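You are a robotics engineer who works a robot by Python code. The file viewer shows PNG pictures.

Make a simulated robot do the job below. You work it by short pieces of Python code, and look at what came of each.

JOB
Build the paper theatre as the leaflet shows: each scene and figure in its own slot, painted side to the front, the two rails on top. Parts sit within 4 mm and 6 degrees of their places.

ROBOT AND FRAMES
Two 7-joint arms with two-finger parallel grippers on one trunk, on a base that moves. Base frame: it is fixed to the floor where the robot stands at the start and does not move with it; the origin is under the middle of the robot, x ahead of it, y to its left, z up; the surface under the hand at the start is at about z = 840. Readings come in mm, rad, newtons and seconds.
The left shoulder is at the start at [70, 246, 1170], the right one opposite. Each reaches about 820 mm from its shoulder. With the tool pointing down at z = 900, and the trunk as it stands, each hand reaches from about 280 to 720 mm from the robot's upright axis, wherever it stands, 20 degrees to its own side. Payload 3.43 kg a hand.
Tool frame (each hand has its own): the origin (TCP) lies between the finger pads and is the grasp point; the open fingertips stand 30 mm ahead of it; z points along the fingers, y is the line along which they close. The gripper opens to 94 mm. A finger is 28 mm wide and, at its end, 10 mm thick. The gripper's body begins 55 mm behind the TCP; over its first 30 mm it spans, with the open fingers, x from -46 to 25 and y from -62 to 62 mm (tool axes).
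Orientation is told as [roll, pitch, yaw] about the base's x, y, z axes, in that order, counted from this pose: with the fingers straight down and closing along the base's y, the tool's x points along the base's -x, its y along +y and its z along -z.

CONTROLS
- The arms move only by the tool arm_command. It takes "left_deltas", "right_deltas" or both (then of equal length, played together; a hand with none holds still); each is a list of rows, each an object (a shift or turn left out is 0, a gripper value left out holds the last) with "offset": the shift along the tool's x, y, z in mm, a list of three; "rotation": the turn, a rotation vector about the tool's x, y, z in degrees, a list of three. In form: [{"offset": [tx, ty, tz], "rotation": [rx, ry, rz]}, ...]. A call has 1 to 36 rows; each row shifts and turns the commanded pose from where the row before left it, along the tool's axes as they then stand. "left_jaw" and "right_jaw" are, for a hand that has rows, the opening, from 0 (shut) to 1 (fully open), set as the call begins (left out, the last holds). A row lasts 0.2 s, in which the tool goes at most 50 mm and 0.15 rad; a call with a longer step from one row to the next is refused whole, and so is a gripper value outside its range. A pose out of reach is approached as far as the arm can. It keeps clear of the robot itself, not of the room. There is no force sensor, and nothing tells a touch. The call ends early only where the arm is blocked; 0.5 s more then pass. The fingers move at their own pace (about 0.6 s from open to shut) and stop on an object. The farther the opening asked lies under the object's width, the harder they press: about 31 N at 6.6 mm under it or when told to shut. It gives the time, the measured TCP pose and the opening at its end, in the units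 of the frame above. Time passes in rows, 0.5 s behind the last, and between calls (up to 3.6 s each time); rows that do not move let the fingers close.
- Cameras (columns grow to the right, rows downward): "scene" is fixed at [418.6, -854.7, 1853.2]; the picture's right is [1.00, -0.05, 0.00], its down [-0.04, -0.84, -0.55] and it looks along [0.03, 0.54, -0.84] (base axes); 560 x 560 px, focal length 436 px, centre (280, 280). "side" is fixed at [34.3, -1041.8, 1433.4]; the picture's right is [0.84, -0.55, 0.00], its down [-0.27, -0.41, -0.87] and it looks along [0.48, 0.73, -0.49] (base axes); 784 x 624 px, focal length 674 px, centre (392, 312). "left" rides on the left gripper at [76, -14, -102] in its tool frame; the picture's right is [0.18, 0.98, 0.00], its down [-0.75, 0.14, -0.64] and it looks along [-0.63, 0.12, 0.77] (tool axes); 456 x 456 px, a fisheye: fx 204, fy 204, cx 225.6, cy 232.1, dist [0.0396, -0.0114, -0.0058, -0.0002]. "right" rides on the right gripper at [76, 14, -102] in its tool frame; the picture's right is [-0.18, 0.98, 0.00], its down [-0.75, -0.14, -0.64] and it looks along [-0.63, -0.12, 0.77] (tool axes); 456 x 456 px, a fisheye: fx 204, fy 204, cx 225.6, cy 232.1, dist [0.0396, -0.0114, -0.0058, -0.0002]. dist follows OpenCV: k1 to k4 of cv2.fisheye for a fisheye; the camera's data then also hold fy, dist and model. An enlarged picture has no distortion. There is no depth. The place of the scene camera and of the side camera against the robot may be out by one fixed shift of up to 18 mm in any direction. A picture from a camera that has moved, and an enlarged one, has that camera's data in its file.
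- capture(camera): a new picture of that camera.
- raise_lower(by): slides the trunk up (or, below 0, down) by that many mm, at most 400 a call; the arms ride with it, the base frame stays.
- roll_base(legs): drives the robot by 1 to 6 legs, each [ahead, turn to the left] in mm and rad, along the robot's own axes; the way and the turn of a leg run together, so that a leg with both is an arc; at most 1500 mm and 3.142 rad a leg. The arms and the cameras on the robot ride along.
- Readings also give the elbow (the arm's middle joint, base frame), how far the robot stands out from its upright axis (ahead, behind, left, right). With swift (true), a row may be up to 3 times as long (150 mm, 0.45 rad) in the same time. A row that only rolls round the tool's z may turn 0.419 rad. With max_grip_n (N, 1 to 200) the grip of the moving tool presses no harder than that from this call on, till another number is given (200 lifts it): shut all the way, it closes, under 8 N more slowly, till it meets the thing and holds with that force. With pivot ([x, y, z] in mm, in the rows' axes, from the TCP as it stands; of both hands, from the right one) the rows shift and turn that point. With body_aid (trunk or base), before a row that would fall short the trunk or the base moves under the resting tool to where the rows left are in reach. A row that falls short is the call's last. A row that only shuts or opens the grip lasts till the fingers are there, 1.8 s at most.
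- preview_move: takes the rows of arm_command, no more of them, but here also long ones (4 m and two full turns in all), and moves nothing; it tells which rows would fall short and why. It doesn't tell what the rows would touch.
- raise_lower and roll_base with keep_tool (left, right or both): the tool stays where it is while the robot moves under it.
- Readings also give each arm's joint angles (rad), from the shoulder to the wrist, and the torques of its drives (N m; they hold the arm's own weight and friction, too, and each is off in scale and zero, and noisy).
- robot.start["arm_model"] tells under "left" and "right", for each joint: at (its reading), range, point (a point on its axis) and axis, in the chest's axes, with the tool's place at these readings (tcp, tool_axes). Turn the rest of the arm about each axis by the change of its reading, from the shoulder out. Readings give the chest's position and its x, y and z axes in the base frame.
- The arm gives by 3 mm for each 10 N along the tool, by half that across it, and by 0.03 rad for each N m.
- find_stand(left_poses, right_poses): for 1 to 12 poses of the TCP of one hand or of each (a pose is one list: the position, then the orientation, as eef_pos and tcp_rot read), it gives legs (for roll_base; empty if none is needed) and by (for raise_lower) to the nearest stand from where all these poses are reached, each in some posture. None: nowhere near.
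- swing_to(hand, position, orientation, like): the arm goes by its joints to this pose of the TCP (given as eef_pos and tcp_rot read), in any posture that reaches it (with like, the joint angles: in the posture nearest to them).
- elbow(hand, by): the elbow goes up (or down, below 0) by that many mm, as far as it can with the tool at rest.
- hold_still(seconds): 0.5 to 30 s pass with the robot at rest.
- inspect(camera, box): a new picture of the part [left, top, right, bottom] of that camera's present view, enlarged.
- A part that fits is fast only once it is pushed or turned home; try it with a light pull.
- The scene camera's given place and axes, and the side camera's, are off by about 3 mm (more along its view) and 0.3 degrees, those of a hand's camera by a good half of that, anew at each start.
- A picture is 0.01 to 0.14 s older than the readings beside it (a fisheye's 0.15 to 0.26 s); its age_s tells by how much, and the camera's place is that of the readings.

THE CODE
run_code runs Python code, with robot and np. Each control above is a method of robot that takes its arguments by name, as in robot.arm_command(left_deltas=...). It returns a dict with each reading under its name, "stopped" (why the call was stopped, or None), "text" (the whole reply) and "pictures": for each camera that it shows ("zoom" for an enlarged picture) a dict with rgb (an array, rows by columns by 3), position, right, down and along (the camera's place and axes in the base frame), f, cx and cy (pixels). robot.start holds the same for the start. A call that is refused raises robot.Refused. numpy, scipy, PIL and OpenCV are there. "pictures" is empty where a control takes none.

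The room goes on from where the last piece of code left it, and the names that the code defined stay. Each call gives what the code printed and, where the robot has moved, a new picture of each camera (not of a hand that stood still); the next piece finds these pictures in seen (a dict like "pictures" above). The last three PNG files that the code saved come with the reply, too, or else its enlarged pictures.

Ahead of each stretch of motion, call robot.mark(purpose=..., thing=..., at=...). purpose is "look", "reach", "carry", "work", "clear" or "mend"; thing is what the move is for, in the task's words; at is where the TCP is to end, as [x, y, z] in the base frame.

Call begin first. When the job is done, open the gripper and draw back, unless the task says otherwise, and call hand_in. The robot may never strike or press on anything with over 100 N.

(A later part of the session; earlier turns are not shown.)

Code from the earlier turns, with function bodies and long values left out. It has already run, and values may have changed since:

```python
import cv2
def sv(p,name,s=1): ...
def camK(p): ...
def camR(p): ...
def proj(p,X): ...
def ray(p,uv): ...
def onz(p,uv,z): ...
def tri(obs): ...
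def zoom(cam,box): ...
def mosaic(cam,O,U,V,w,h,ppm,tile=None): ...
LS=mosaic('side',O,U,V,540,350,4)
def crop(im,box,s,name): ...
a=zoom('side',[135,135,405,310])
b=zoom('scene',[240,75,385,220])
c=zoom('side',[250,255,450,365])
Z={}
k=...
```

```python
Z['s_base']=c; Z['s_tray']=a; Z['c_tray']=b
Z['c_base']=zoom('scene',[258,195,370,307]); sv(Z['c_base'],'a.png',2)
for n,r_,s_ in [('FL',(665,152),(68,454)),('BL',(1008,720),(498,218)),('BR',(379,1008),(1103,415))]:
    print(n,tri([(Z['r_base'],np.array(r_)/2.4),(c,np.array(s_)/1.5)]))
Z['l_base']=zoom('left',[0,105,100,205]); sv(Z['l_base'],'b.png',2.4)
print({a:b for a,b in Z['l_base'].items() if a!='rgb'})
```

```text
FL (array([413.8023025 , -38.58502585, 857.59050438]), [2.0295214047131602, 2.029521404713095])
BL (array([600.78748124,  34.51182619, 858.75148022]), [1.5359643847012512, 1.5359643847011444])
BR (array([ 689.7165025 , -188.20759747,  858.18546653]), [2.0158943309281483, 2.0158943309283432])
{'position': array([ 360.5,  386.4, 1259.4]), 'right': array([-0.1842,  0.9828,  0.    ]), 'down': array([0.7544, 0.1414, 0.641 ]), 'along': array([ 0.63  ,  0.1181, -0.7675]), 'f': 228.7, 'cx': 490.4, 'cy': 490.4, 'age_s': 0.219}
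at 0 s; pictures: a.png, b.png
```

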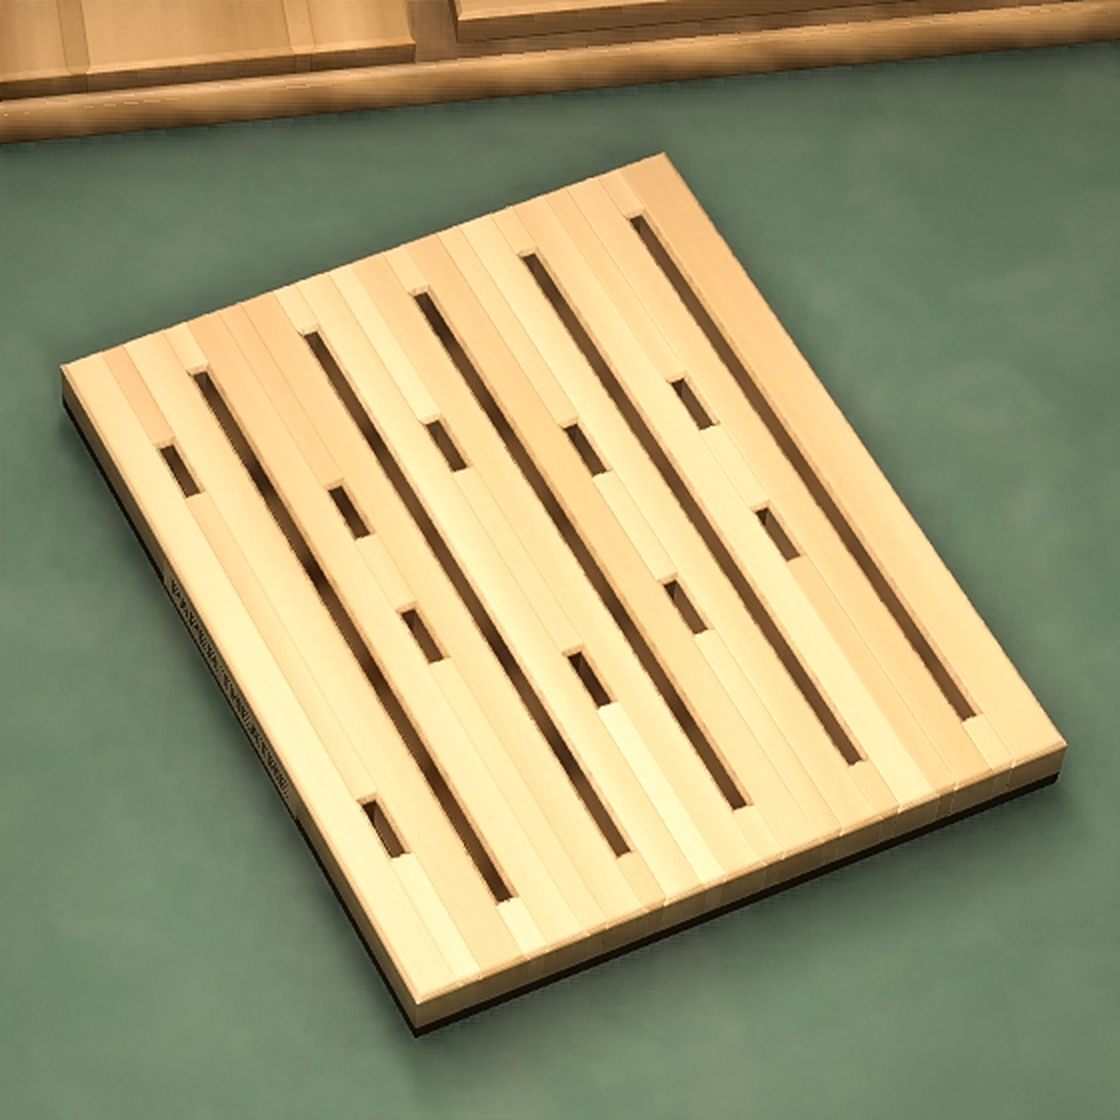

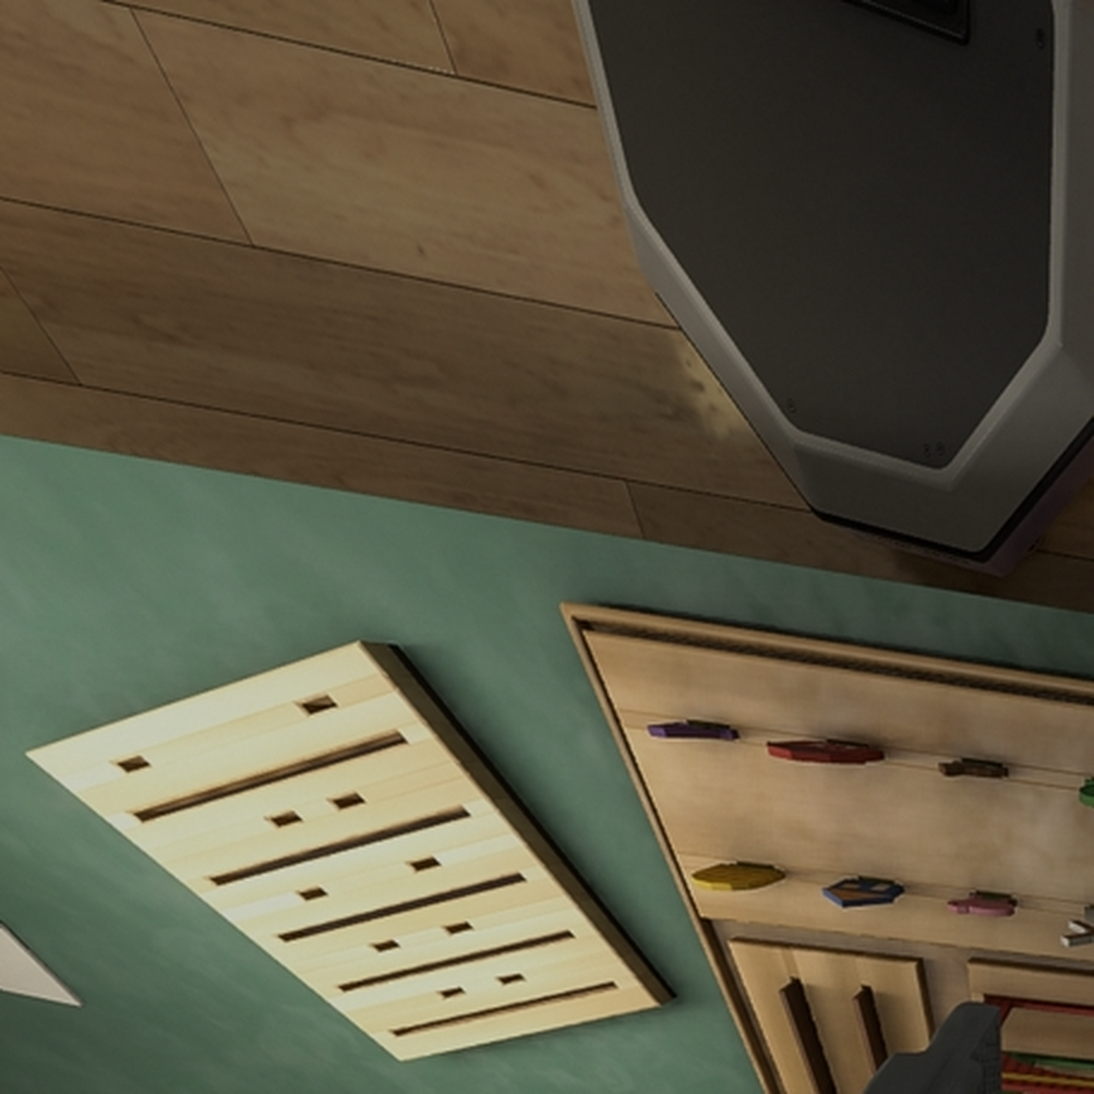

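```python
Z['s_sc']=zoom('side',[208,138,339,242]); sv(Z['s_sc'],'a.png',1.6)
Z['s_fig']=zoom('side',[150,185,281,289]); sv(Z['s_fig'],'b.png',1.6)
Z['s_grip']=zoom('side',[150,50,290,190]); sv(Z['s_grip'],'c.png',1.6)
```

```text
at 0 s; pictures: a.png, b.png, c.png
```

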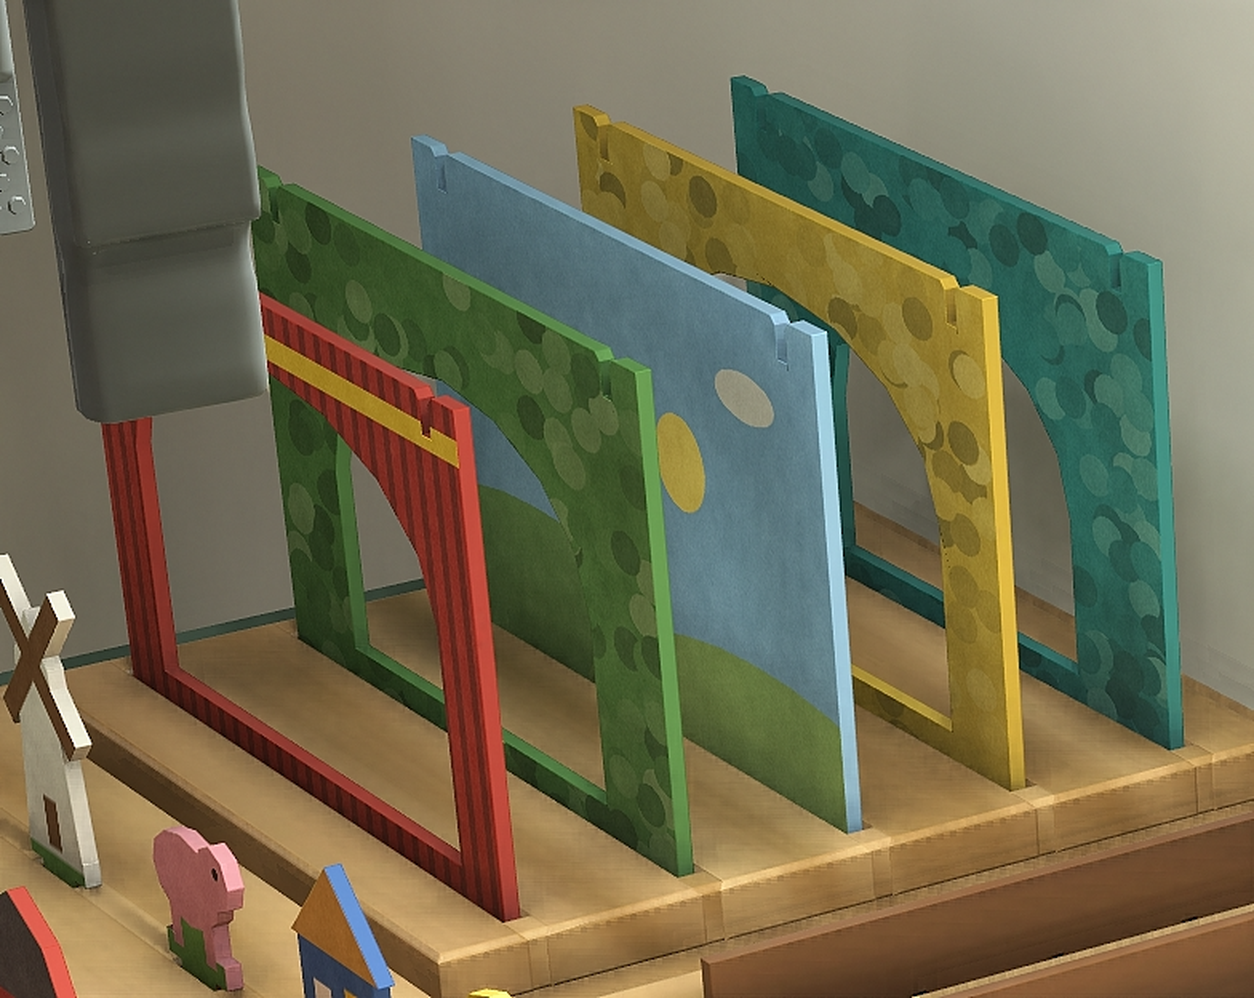

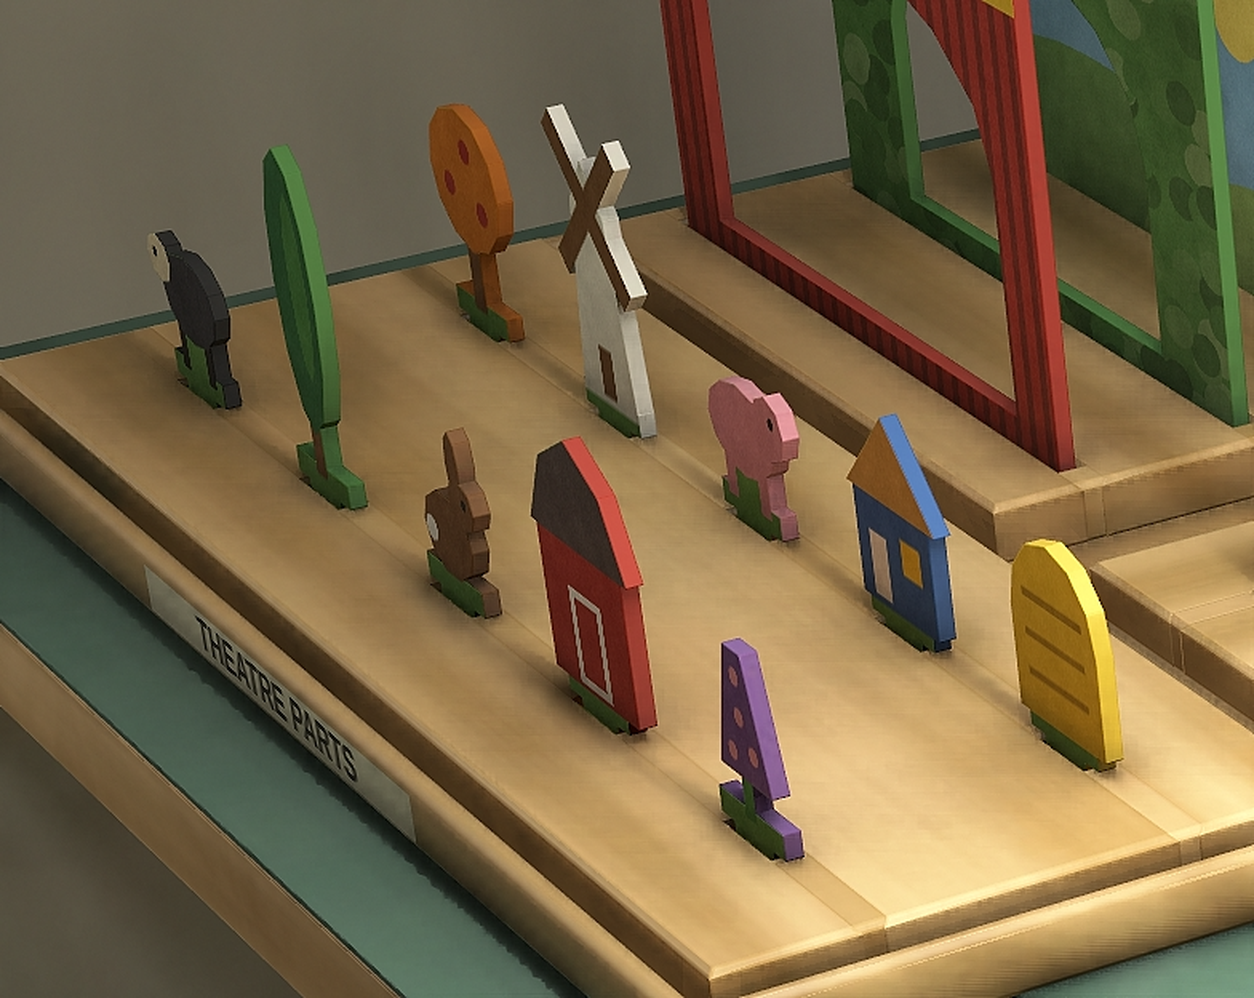

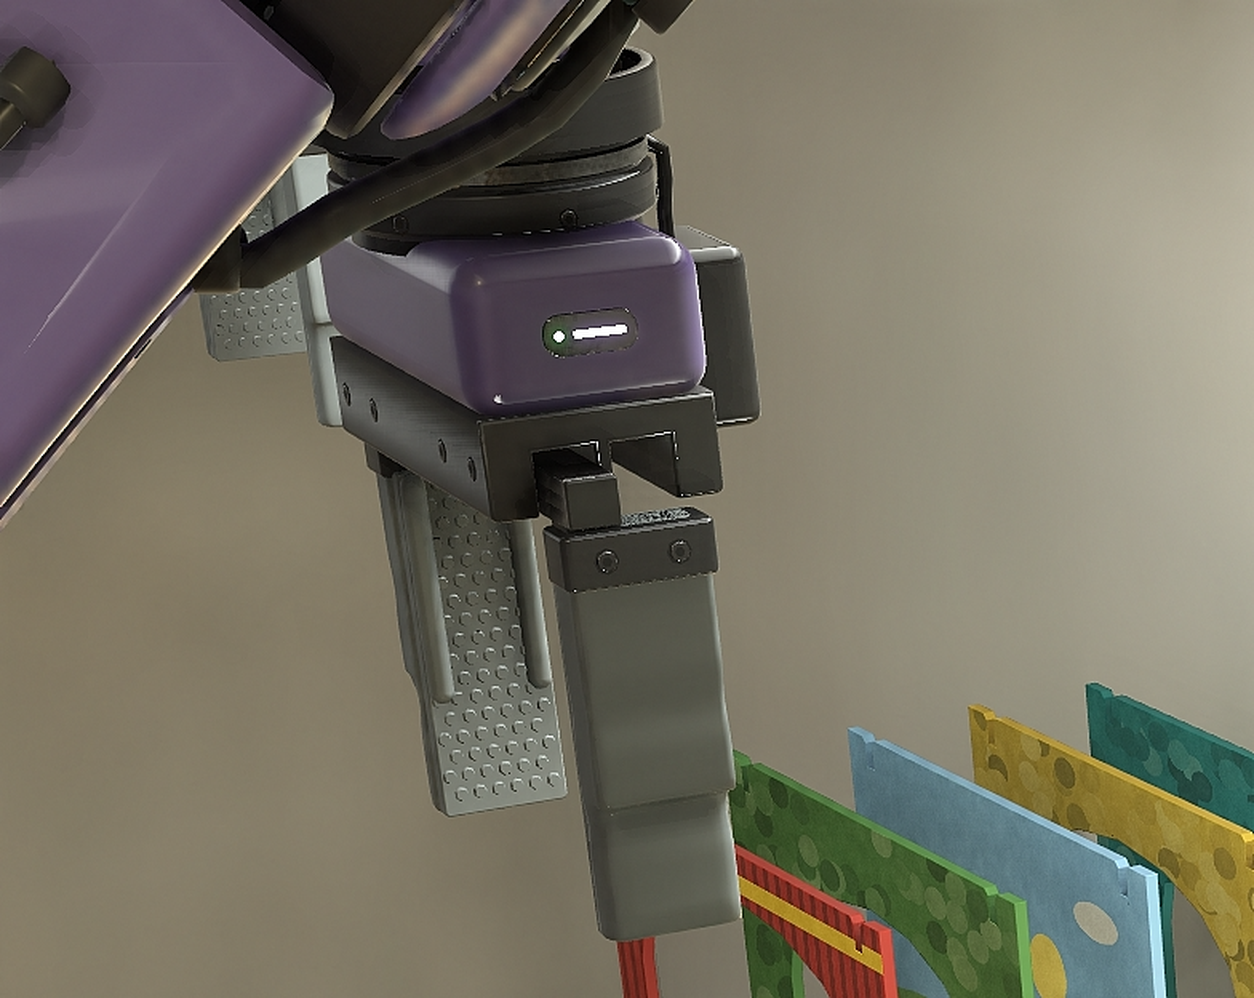

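```python
Z['l_sc']=zoom('left',[150,160,275,285]); sv(Z['l_sc'],'a.png',2.4)
Z['c_sc']=zoom('scene',[280,78,373.4,171.4]); sv(Z['c_sc'],'b.png',2)
Z['r_sc']=zoom('right',[350,175,450,285]); sv(Z['r_sc'],'c.png',2.4)
```

```text
at 0 s; pictures: a.png, b.png, c.png
```

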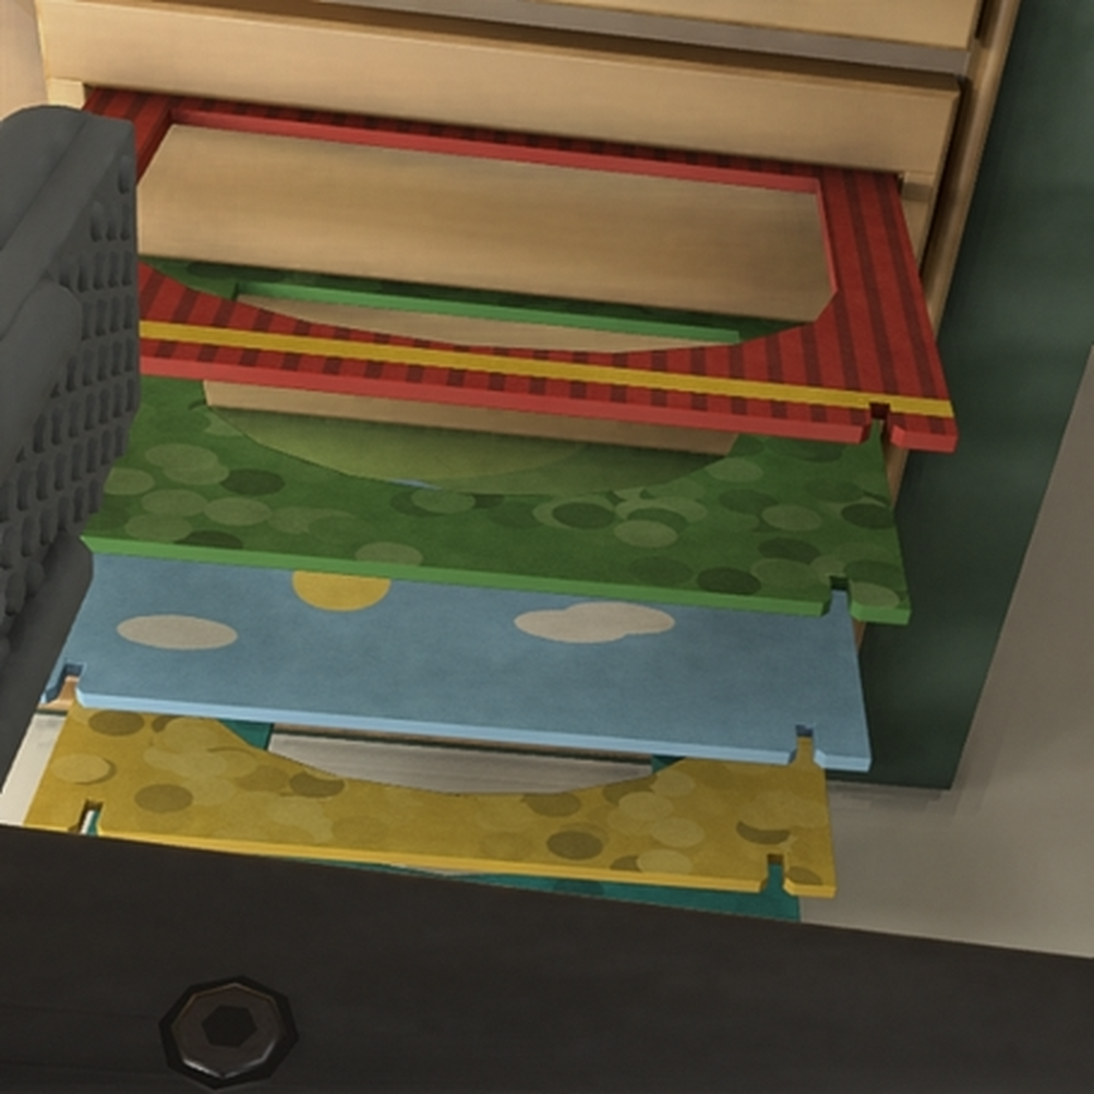

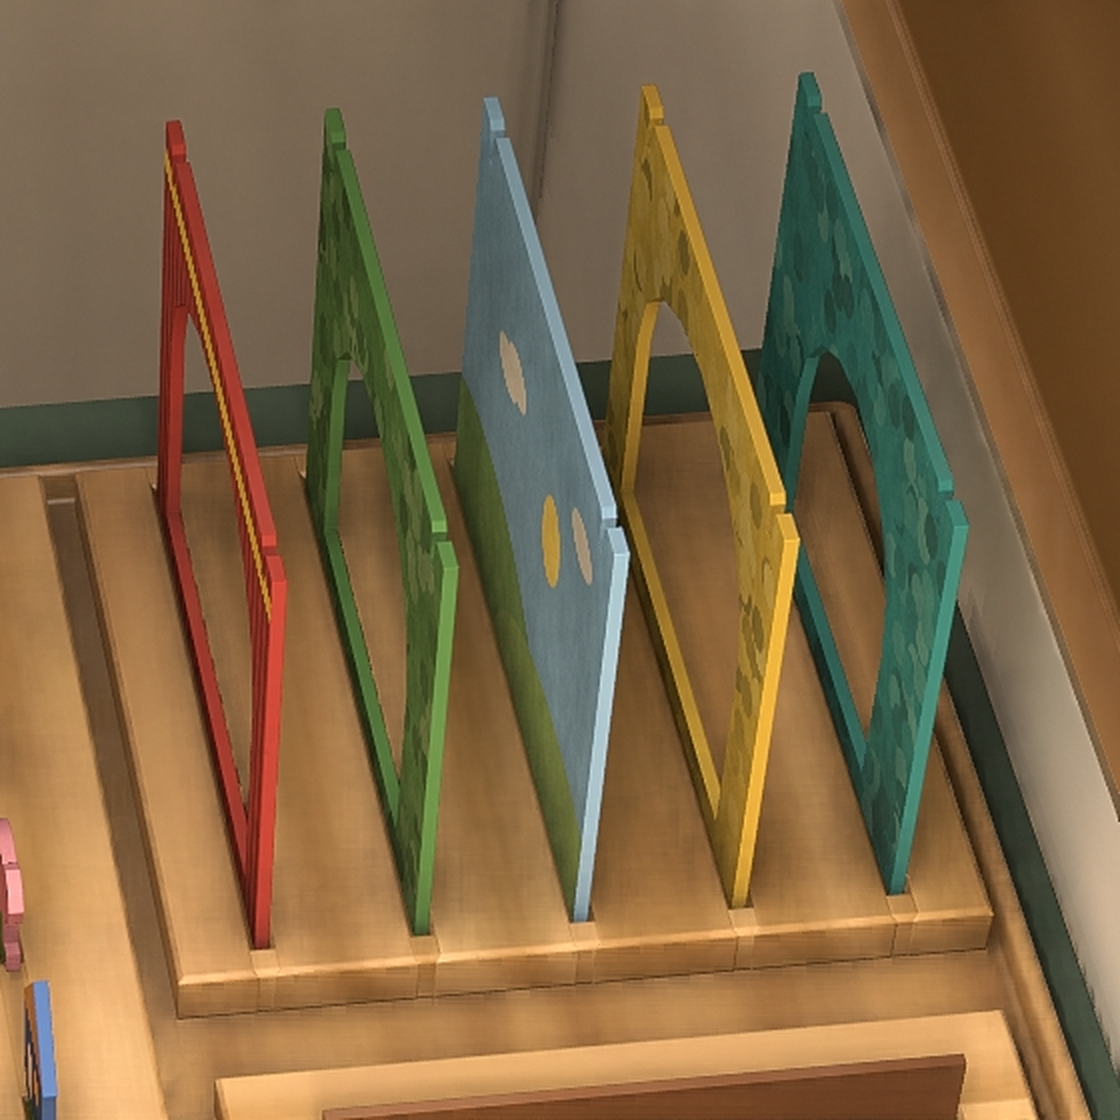

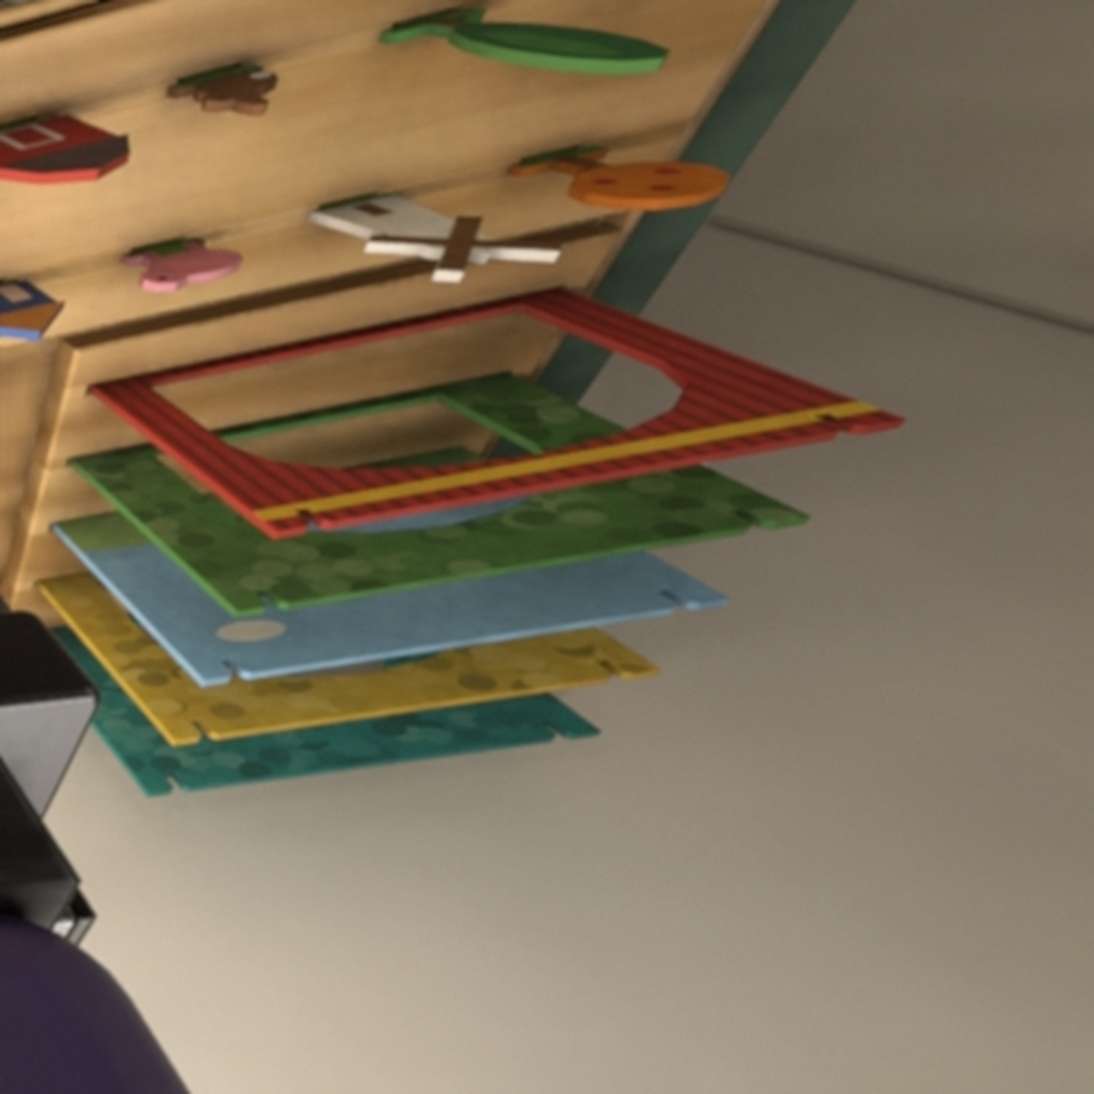

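```python
from scipy.optimize import least_squares
from scipy.spatial.transform import Rotation as Rot
SC={'r_base':2.4,'l_base':2.4,'c_base':2,'s_base':1.5,'l_sc':2.4,'c_sc':2,'s_sc':1.6,'r_sc':2.4,'l_tray':2.4,'c_tray':2,'s_tray':1.5,'s_fig':1.6,'r_tray':2.4}
OBS=[]
def add(img,**pts):
    for n,uv in pts.items(): OBS.append((img,n,np.array(uv,float)/SC[img]))
add('c_base',FL=(62,366),BL=(664,152),BR=(1067,744),FR=(417,1002))
add('l_base',FL=(359,641),BL=(664,1003),BR=(400,1061),FR=(26,753))
add('r_base',FL=(665,152),BL=(1008,720),BR=(379,1008))
add('s_base',FL=(68,454),BL=(498,218),BR=(1103,415),FR=(710,700))
add('l_sc',redLf=(956,435),redLb=(955,451),grnLf=(910,608),grnLb=(909,624),bluLf=(871,758),bluLb=(870,771),yelLf=(835,886),yelLb=(834,897))
add('c_sc',redLf=(166,123),redLb=(181,121),grnLf=(325,110),grnLb=(340,108),bluLf=(483,99),bluLb=(498,97),yelLf=(641,87),yelLb=(656,85),teaLf=(798,74),teaLb=(813,72),
 redRf=(271,583),redRb=(287,581),grnRf=(442,569),grnRb=(459,567),bluRf=(612,556),bluRb=(629,554),yelRf=(783,541),yelRb=(800,539),teaRf=(952,527),teaRb=(969,525),srFR=(180,977))
add('s_sc',bluLf=(411,138),bluRf=(812,336),bluRb=(827,332),yelLf=(572,108),yelRf=(983,298),yelRb=(998,295),teaLf=(730,78),teaRf=(1148,264),teaRb=(1162,260),grnRf=(635,372),grnRb=(650,368),redRf=(454,409),redRb=(470,405),srFR=(441,962))
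add('r_sc',redLb=(903,428),redRb=(273,540),grnLb=(809,524),grnRb=(233,616),bluLb=(729,604),bluRb=(201,686),yelLb=(660,673),yelRb=(173,746),teaLb=(599,735),teaRb=(149,797))
add('l_tray',frFR=(135,225),frBR=(273,560),frFL=(1012,355),srFR=(586,613))
add('s_fig',frFR=(710,978)); add('c_tray',frFR=(112,990),frBR=(458,960)); add('s_tray',frBR=(674,661),frFL=(63,472))
def corr(p,d):
    q=dict(p); R=Rot.from_rotvec(d[3:6]).as_matrix()
    q['position']=np.array(p['position'])+d[:3]
    for k in ('right','down','along'): q[k]=R@np.array(p[k])
    return q
names=sorted({o[1] for o in OBS}); X0=np.array([tri([(Z[i],uv) for i,n,uv in OBS if n==nm])[0] for nm in names])
ci={'l':0,'r':1,'c':2,'s':3}
def res(x):
    D=x[:24].reshape(4,6); sh=x[24:27]; X=x[27:].reshape(-1,3); r=[]
    for i,n,uv in OBS:
        r+=list((proj(corr(Z[i],D[ci[i[0]]]),X[names.index(n)])[0]-uv)/0.6)
    for k in (0,1): r+=list(D[k,:3]/1.5)+list(D[k,3:]/np.radians(0.2))
    for k in (2,3): r+=list((D[k,:3]-sh)/3)+list(D[k,3:]/np.radians(0.3))
    r+=list(sh/10)
    for grp in (['FL','BL','BR','FR'],[n for n in names if n[:3] in('red','grn','blu','yel','tea')],['frFR','frBR','frFL']):
        z=np.array([X[names.index(n),2] for n in grp]); r+=list((z-z.mean())/0.2)
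    return np.array(r)
s=least_squares(res,np.r_[np.zeros(27),X0.ravel()],x_scale='jac')
D=s.x[:24].reshape(4,6); print(np.round(D[:,:3],1),np.round(np.degrees(D[:,3:]),2),s.x[24:27],np.sqrt(np.mean(s.fun**2)))
PT=dict(zip(names,s.x[27:].reshape(-1,3)))
for n in names: print(n,np.round(PT[n],1))
DC={'scene':D[2],'side':D[3]}; D0=D.copy()
print(np.linalg.norm(PT['FL']-PT['FR']),np.linalg.norm(PT['BL']-PT['BR']),np.linalg.norm(PT['FL']-PT['BL']),np.linalg.norm(PT['FR']-PT['BR']))
for a_,b_ in (('FL','BL'),('FR','BR'),('FR','FL'),('BR','BL'),('bluRf','bluLf')): d=PT[b_]-PT[a_]; print(np.degrees(np.arctan2(d[1],d[0])),np.linalg.norm(d))
```

```text
[[ 2.4 -0.6 -0.2]
 [-2.5  0.7  0.3]
 [ 5.5 -4.5  2.6]
 [ 7.7  2.7 -3.3]] [[ 0.13 -0.06  0.09]
 [ 0.05  0.14  0.04]
 [ 0.04  0.22  0.25]
 [ 0.13  0.05  0.3 ]] [ 6.33550482 -0.86235317 -0.34871036] 0.646750653020051
BL [598.2  36.1 859.3]
BR [ 686.6 -187.   859.2]
FL [412.  -38.  859.1]
FR [ 501.4 -261.2  859.3]
bluLb [624.3 484.  980.1]
bluLf [620.1 483.1 980.2]
bluRb [638.4 282.6 980.1]
bluRf [634.1 281.8 980.2]
frBR [525.3  87.5 858.1]
frFL [357.  476.3 858. ]
frFR [385.9  77.2 857.9]
grnLb [579.5 480.8 980.2]
grnLf [575.2 479.8 980.2]
grnRb [593.5 279.6 980.2]
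grnRf [589.4 279.1 980.2]
redLb [534.5 477.3 980.2]
redLf [530.4 476.4 980.2]
redRb [548.9 276.4 980.3]
redRf [544.7 275.9 980.3]
srFR [523.8 265.5 857.8]
teaLb [714.3 490.2 980.2]
teaLf [710.  489.8 980.2]
teaRb [728.5 289.8 980.1]
teaRf [724.2 288.9 980.2]
yelLb [669.2 487.  980.2]
yelLf [664.9 486.1 980.2]
yelRb [683.7 286.3 980.2]
yelRf [679.4 285.6 980.2]
240.4131809048947 239.96444878363155 200.42192785642752 199.59692478010217
21.712875496843488 200.42192785642752
21.841608613831898 199.59692478010217
111.82718249590445 240.4131809048947
111.63029777968035 239.96444878363155
93.98392604551051 201.81762317127075
at 0 s; pictures: none, as the robot has not moved
```

```python
def ortho(ps,O,U,V,w,h,ppm):
    uu,vv=np.meshgrid((np.arange(int(w*ppm))+.5)/ppm,(np.arange(int(h*ppm))+.5)/ppm)
    P=(np.array(O)+uu[...,None]*np.array(U)+vv[...,None]*np.array(V)).reshape(-1,3)
    qq=(proj(ps,P)-0.5).astype(np.float32).reshape(uu.shape+(2,))
    return cv2.remap(ps['rgb'],qq[...,0],qq[...,1],cv2.INTER_CUBIC)
def grid(im,u0,du,v0,dv,ppm,step=10,col=(255,255,255),alpha=0.35):
    # u = u0+du*col/ppm ; v = v0+dv*row/ppm
    ov=im.copy(); H,W=im.shape[:2]; out=im.copy()
    us=sorted([u0,u0+du*W/ppm]); vs=sorted([v0,v0+dv*H/ppm]); L=[]
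    for u in np.arange(np.ceil(us[0]/step)*step,us[1],step):
        x=int((u-u0)*du*ppm); cv2.line(ov,(x,0),(x,H),col,1); L.append((f'{u:.0f}',(x+2,12)))
    for v in np.arange(np.ceil(vs[0]/step)*step,vs[1],step):
        y=int((v-v0)*dv*ppm); cv2.line(ov,(0,y),(W,y),col,1); L.append((f'{v:.0f}',(2,y-2)))
    out=cv2.addWeighted(ov,alpha,im,1-alpha,0)
    for t,xy in L: cv2.putText(out,t,xy,cv2.FONT_HERSHEY_SIMPLEX,0.4,(255,255,0),1,cv2.LINE_AA)
    return out
EZ=np.array([0,0,1.])
def axes(a): a=np.radians(a); return np.array([np.cos(a),np.sin(a),0]),np.array([-np.sin(a),np.cos(a),0])
TA=4.03; tx,ty=axes(TA); TO=np.array([PT['frFR'][0],PT['frFR'][1],858.0])
def toT(X): X=np.array(X)-TO; return np.stack([X@tx,X@ty,X[...,2]],-1)
for n in names: 
    if n[0].islower(): print(n,np.round(toT(PT[n]),1))
Z['c_fig']=zoom('scene',[243,108,345,210])
Z['l_f1']=zoom('left',[75,85,180,160]);Z['l_f2']=zoom('left',[165,90,270,165])
cs=corr(Z['c_fig'],DC['scene'])
ims=[]
for p in (cs,corr(Z['l_tray'],D0[0])):
    im=ortho(p,TO+tx*170+ty*410,-ty,-tx,420,180,3.6); ims.append(grid(im,410,-1,170,-1,3.6,20))
sv(np.vstack(ims),'a.png')
```

```text
bluLb [266.4 389.1 122.1]
bluLf [262.2 388.5 122.2]
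bluRb [266.3 187.2 122.1]
bluRf [262.  186.7 122.2]
frBR [1.398e+02 5.000e-01 1.000e-01]
frFL [ -0.8 400.2   0. ]
frFR [ 0.   0.  -0.1]
grnLb [221.5 389.  122.2]
grnLf [217.1 388.3 122.2]
grnRb [221.3 187.4 122.2]
grnRf [217.2 187.2 122.2]
redLb [176.3 388.8 122.2]
redLf [172.2 388.1 122.2]
redRb [176.5 187.3 122.3]
redRf [172.4 187.1 122.3]
srFR [150.8 178.2  -0.2]
teaLb [356.6 389.  122.2]
teaLf [352.3 388.8 122.2]
teaRb [356.7 188.1 122.1]
teaRf [352.3 187.4 122.2]
yelLb [311.4 388.9 122.2]
yelLf [307.  388.4 122.2]
yelRb [311.8 187.7 122.2]
yelRf [307.4 187.3 122.2]
at 0 s; pictures: a.png
```

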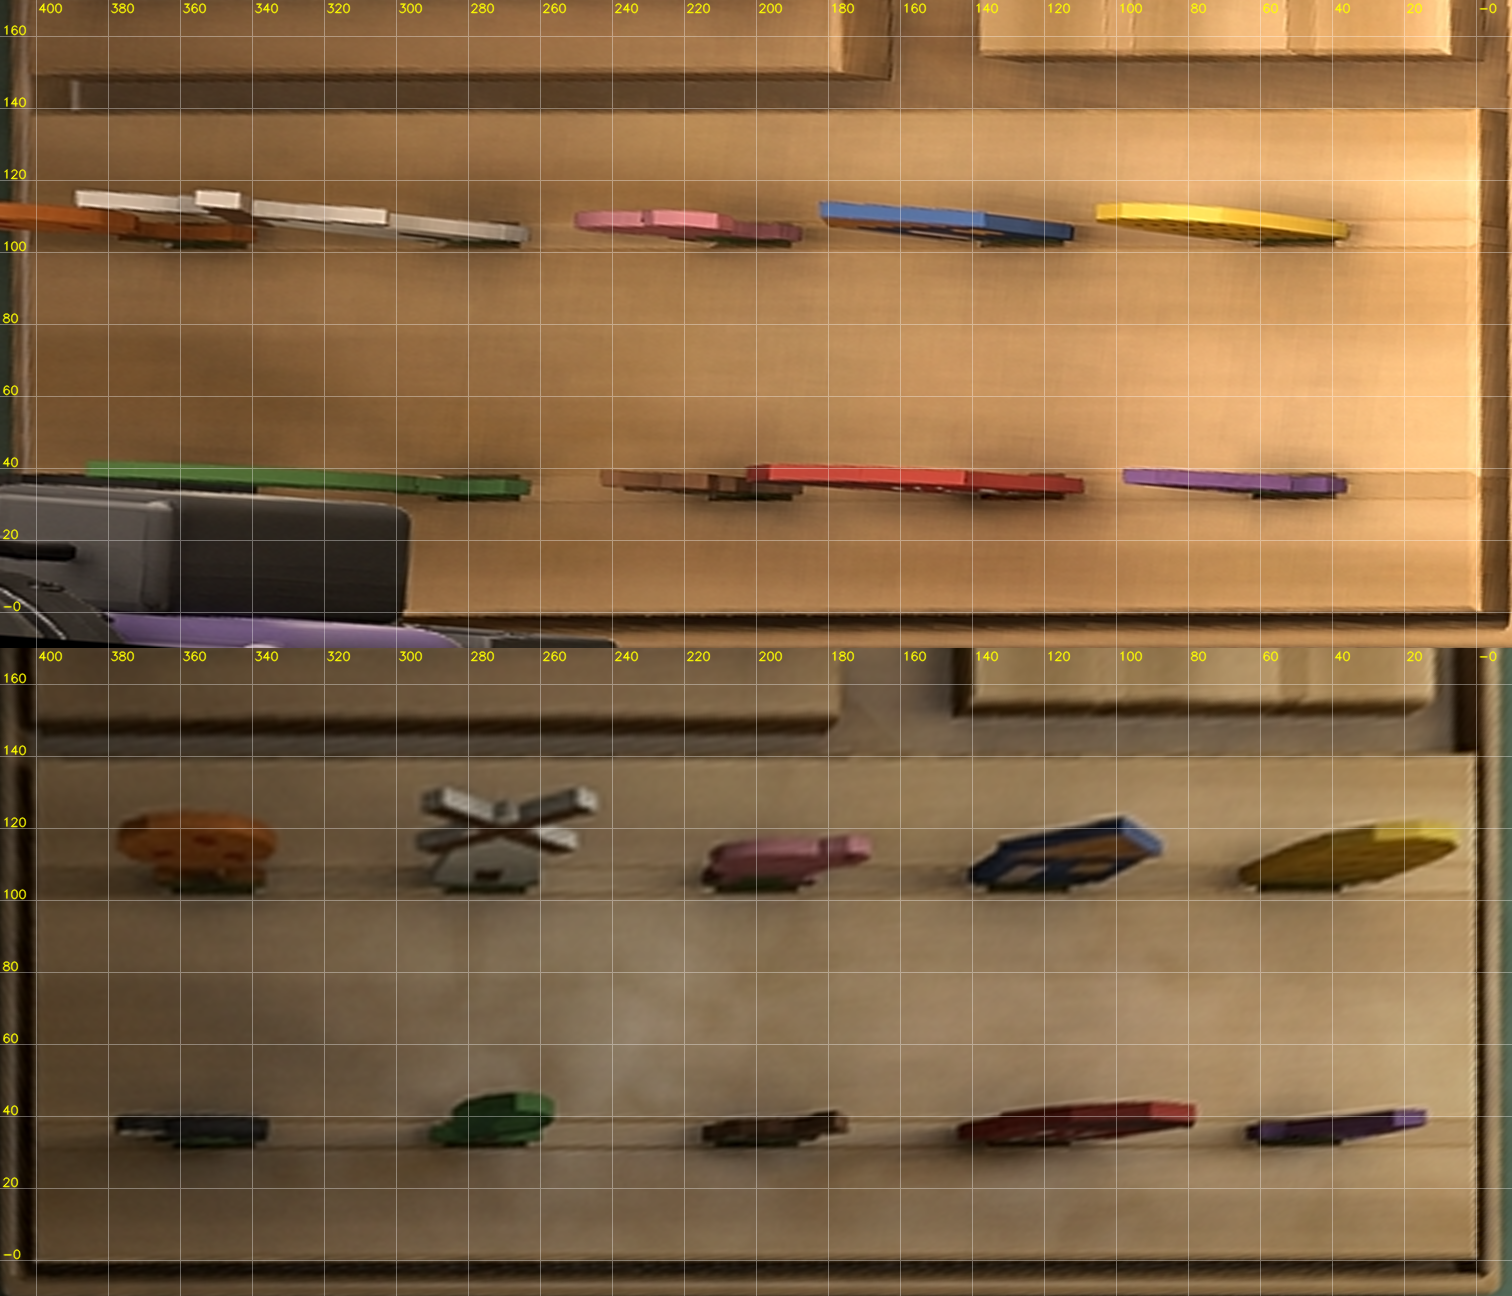

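```python
FIG={'purple':(35,50),'barn':(35,125),'rabbit':(35,200),'poplar':(35,275),'sheep':(35,350),'hay':(105,50),'house':(105,125),'pig':(105,200),'mill':(105,275),'orange':(105,350)}
ps=corr(Z['s_fig'],DC['side'])
rows=[]
for ks in (['sheep','poplar','rabbit','barn','purple'],['orange','mill','pig','house','hay']):
    ims=[]
    for k in ks:
        u,v=FIG[k]
        im=ortho(ps,TO+tx*(u-2.1)+ty*(v+32)+EZ*85,-ty,-EZ,64,92,5.5)
        im=np.clip(im*1.5,0,255).astype(np.uint8)
        ims.append(grid(im,32,-1,85,-1,5.5,10))
    rows.append(np.hstack(ims))
sv(np.vstack(rows),'a.png')
crop(LS,[740/0.7,130/0.7,910/0.7,300/0.7],4,'b.png')
```

```text
at 0 s; pictures: a.png, b.png
```

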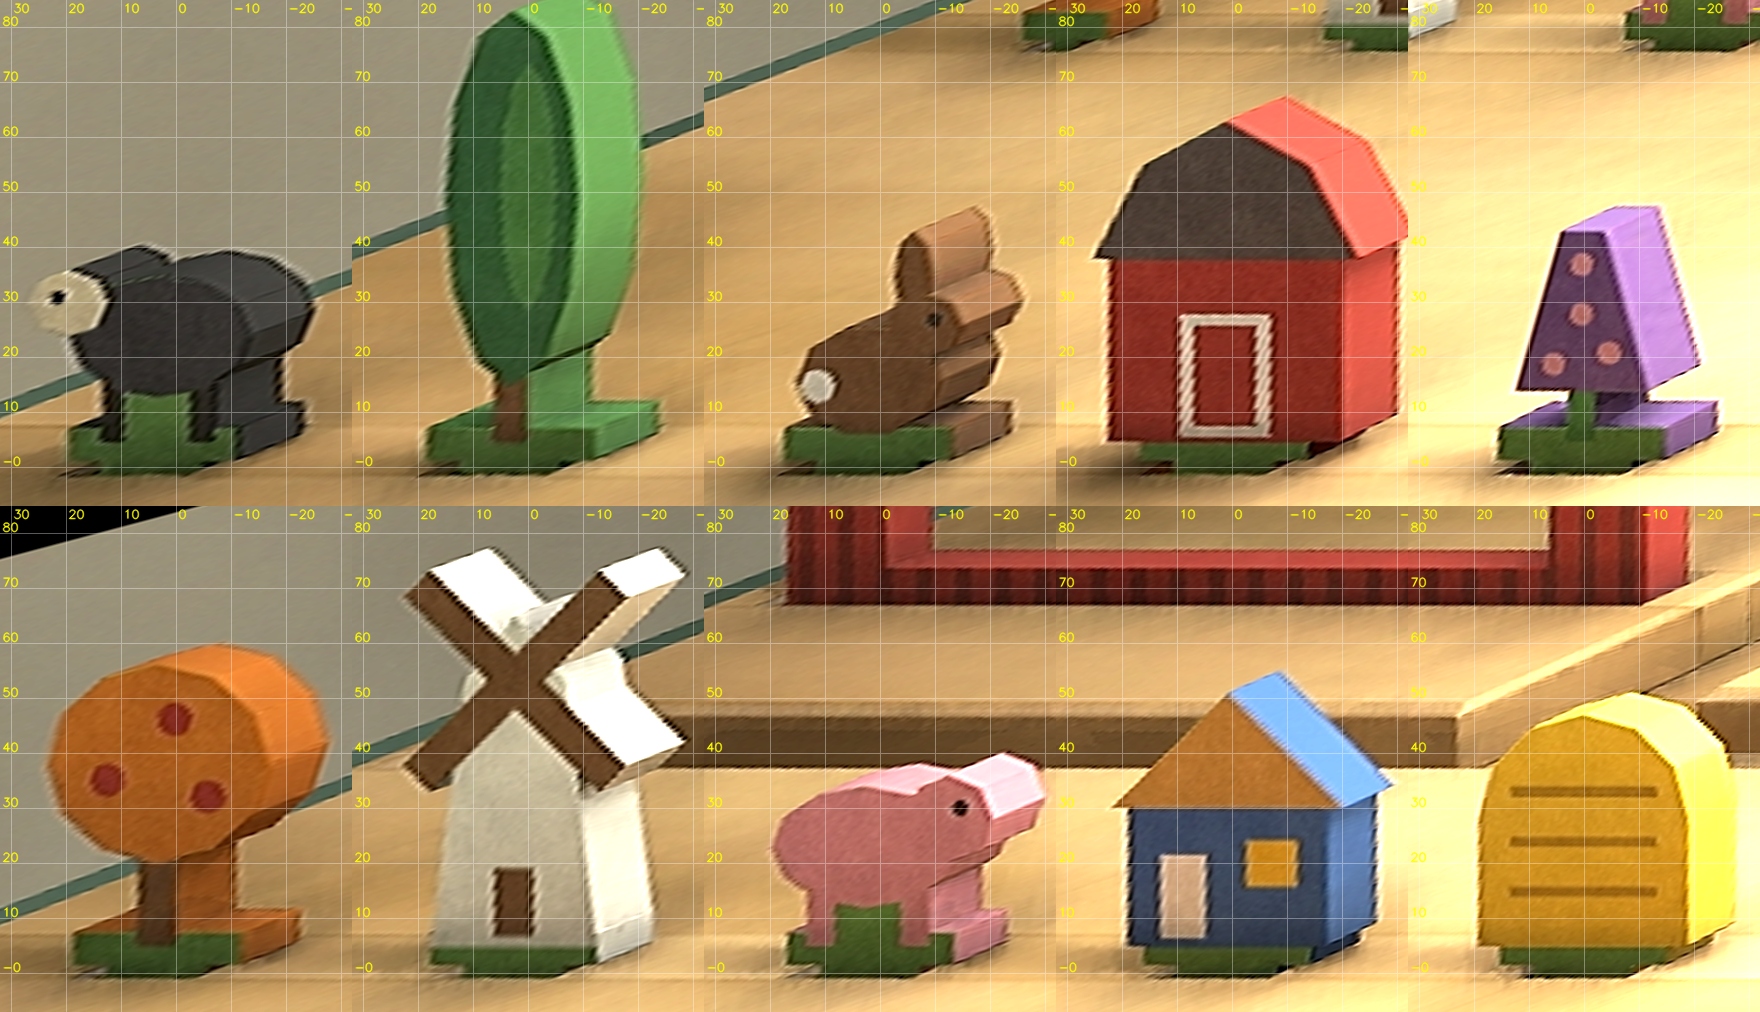

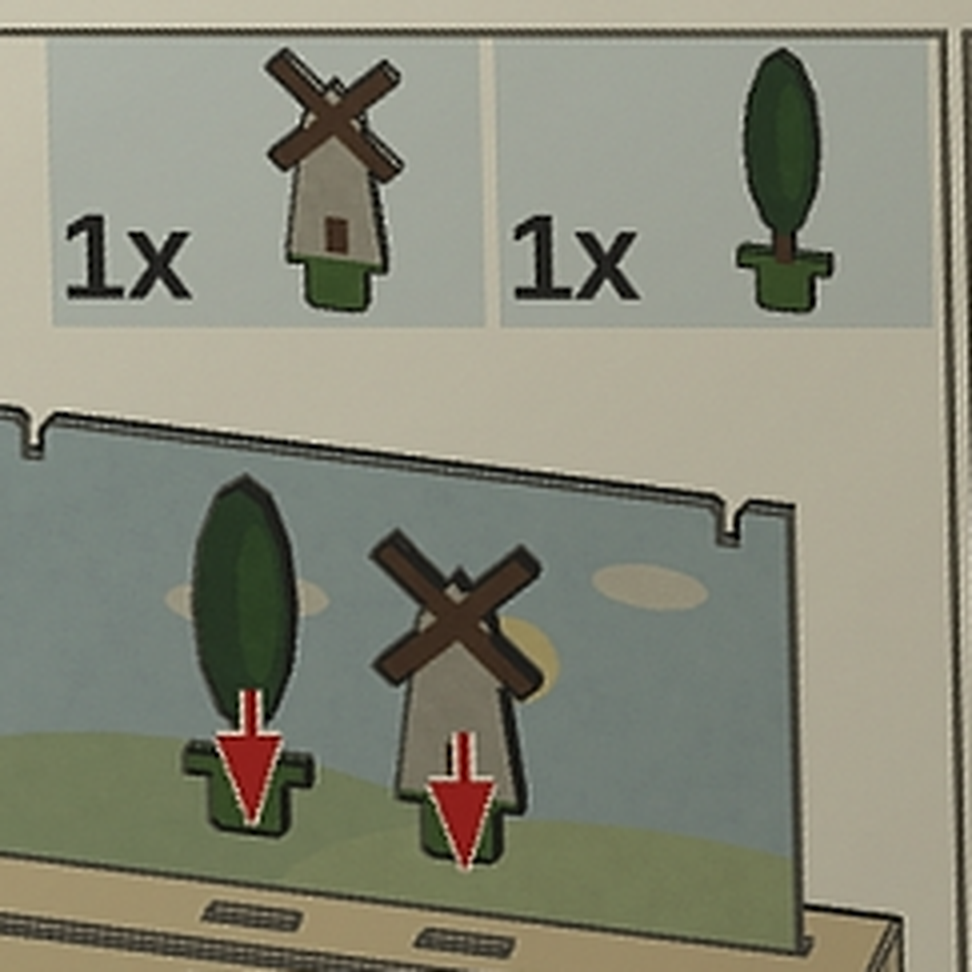

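```python
BA=21.76; bx,by=axes(BA); BO=np.mean([PT[k] for k in('FL','FR','BL','BR')],0); print(BO)
def toB(X): X=np.array(X)-BO; return np.stack([X@bx,X@by,X[...,2]],-1)
im=ortho(corr(Z['c_base'],DC['scene']),BO+bx*108+by*128,-by,-bx,256,216,6)
sv(grid(im,128,-1,108,-1,6,10,col=(0,0,255),alpha=0.25),'a.png')
Z['c_rail']=zoom('scene',[290,140,383.4,233.4]); sv(Z['c_rail'],'b.png',2)
Z['s_rail']=zoom('side',[262,195,393,299]); sv(Z['s_rail'],'c.png',1.6)
```

```text
[ 549.53779628 -112.51872835  859.23021052]
at 0 s; pictures: a.png, b.png, c.png
```

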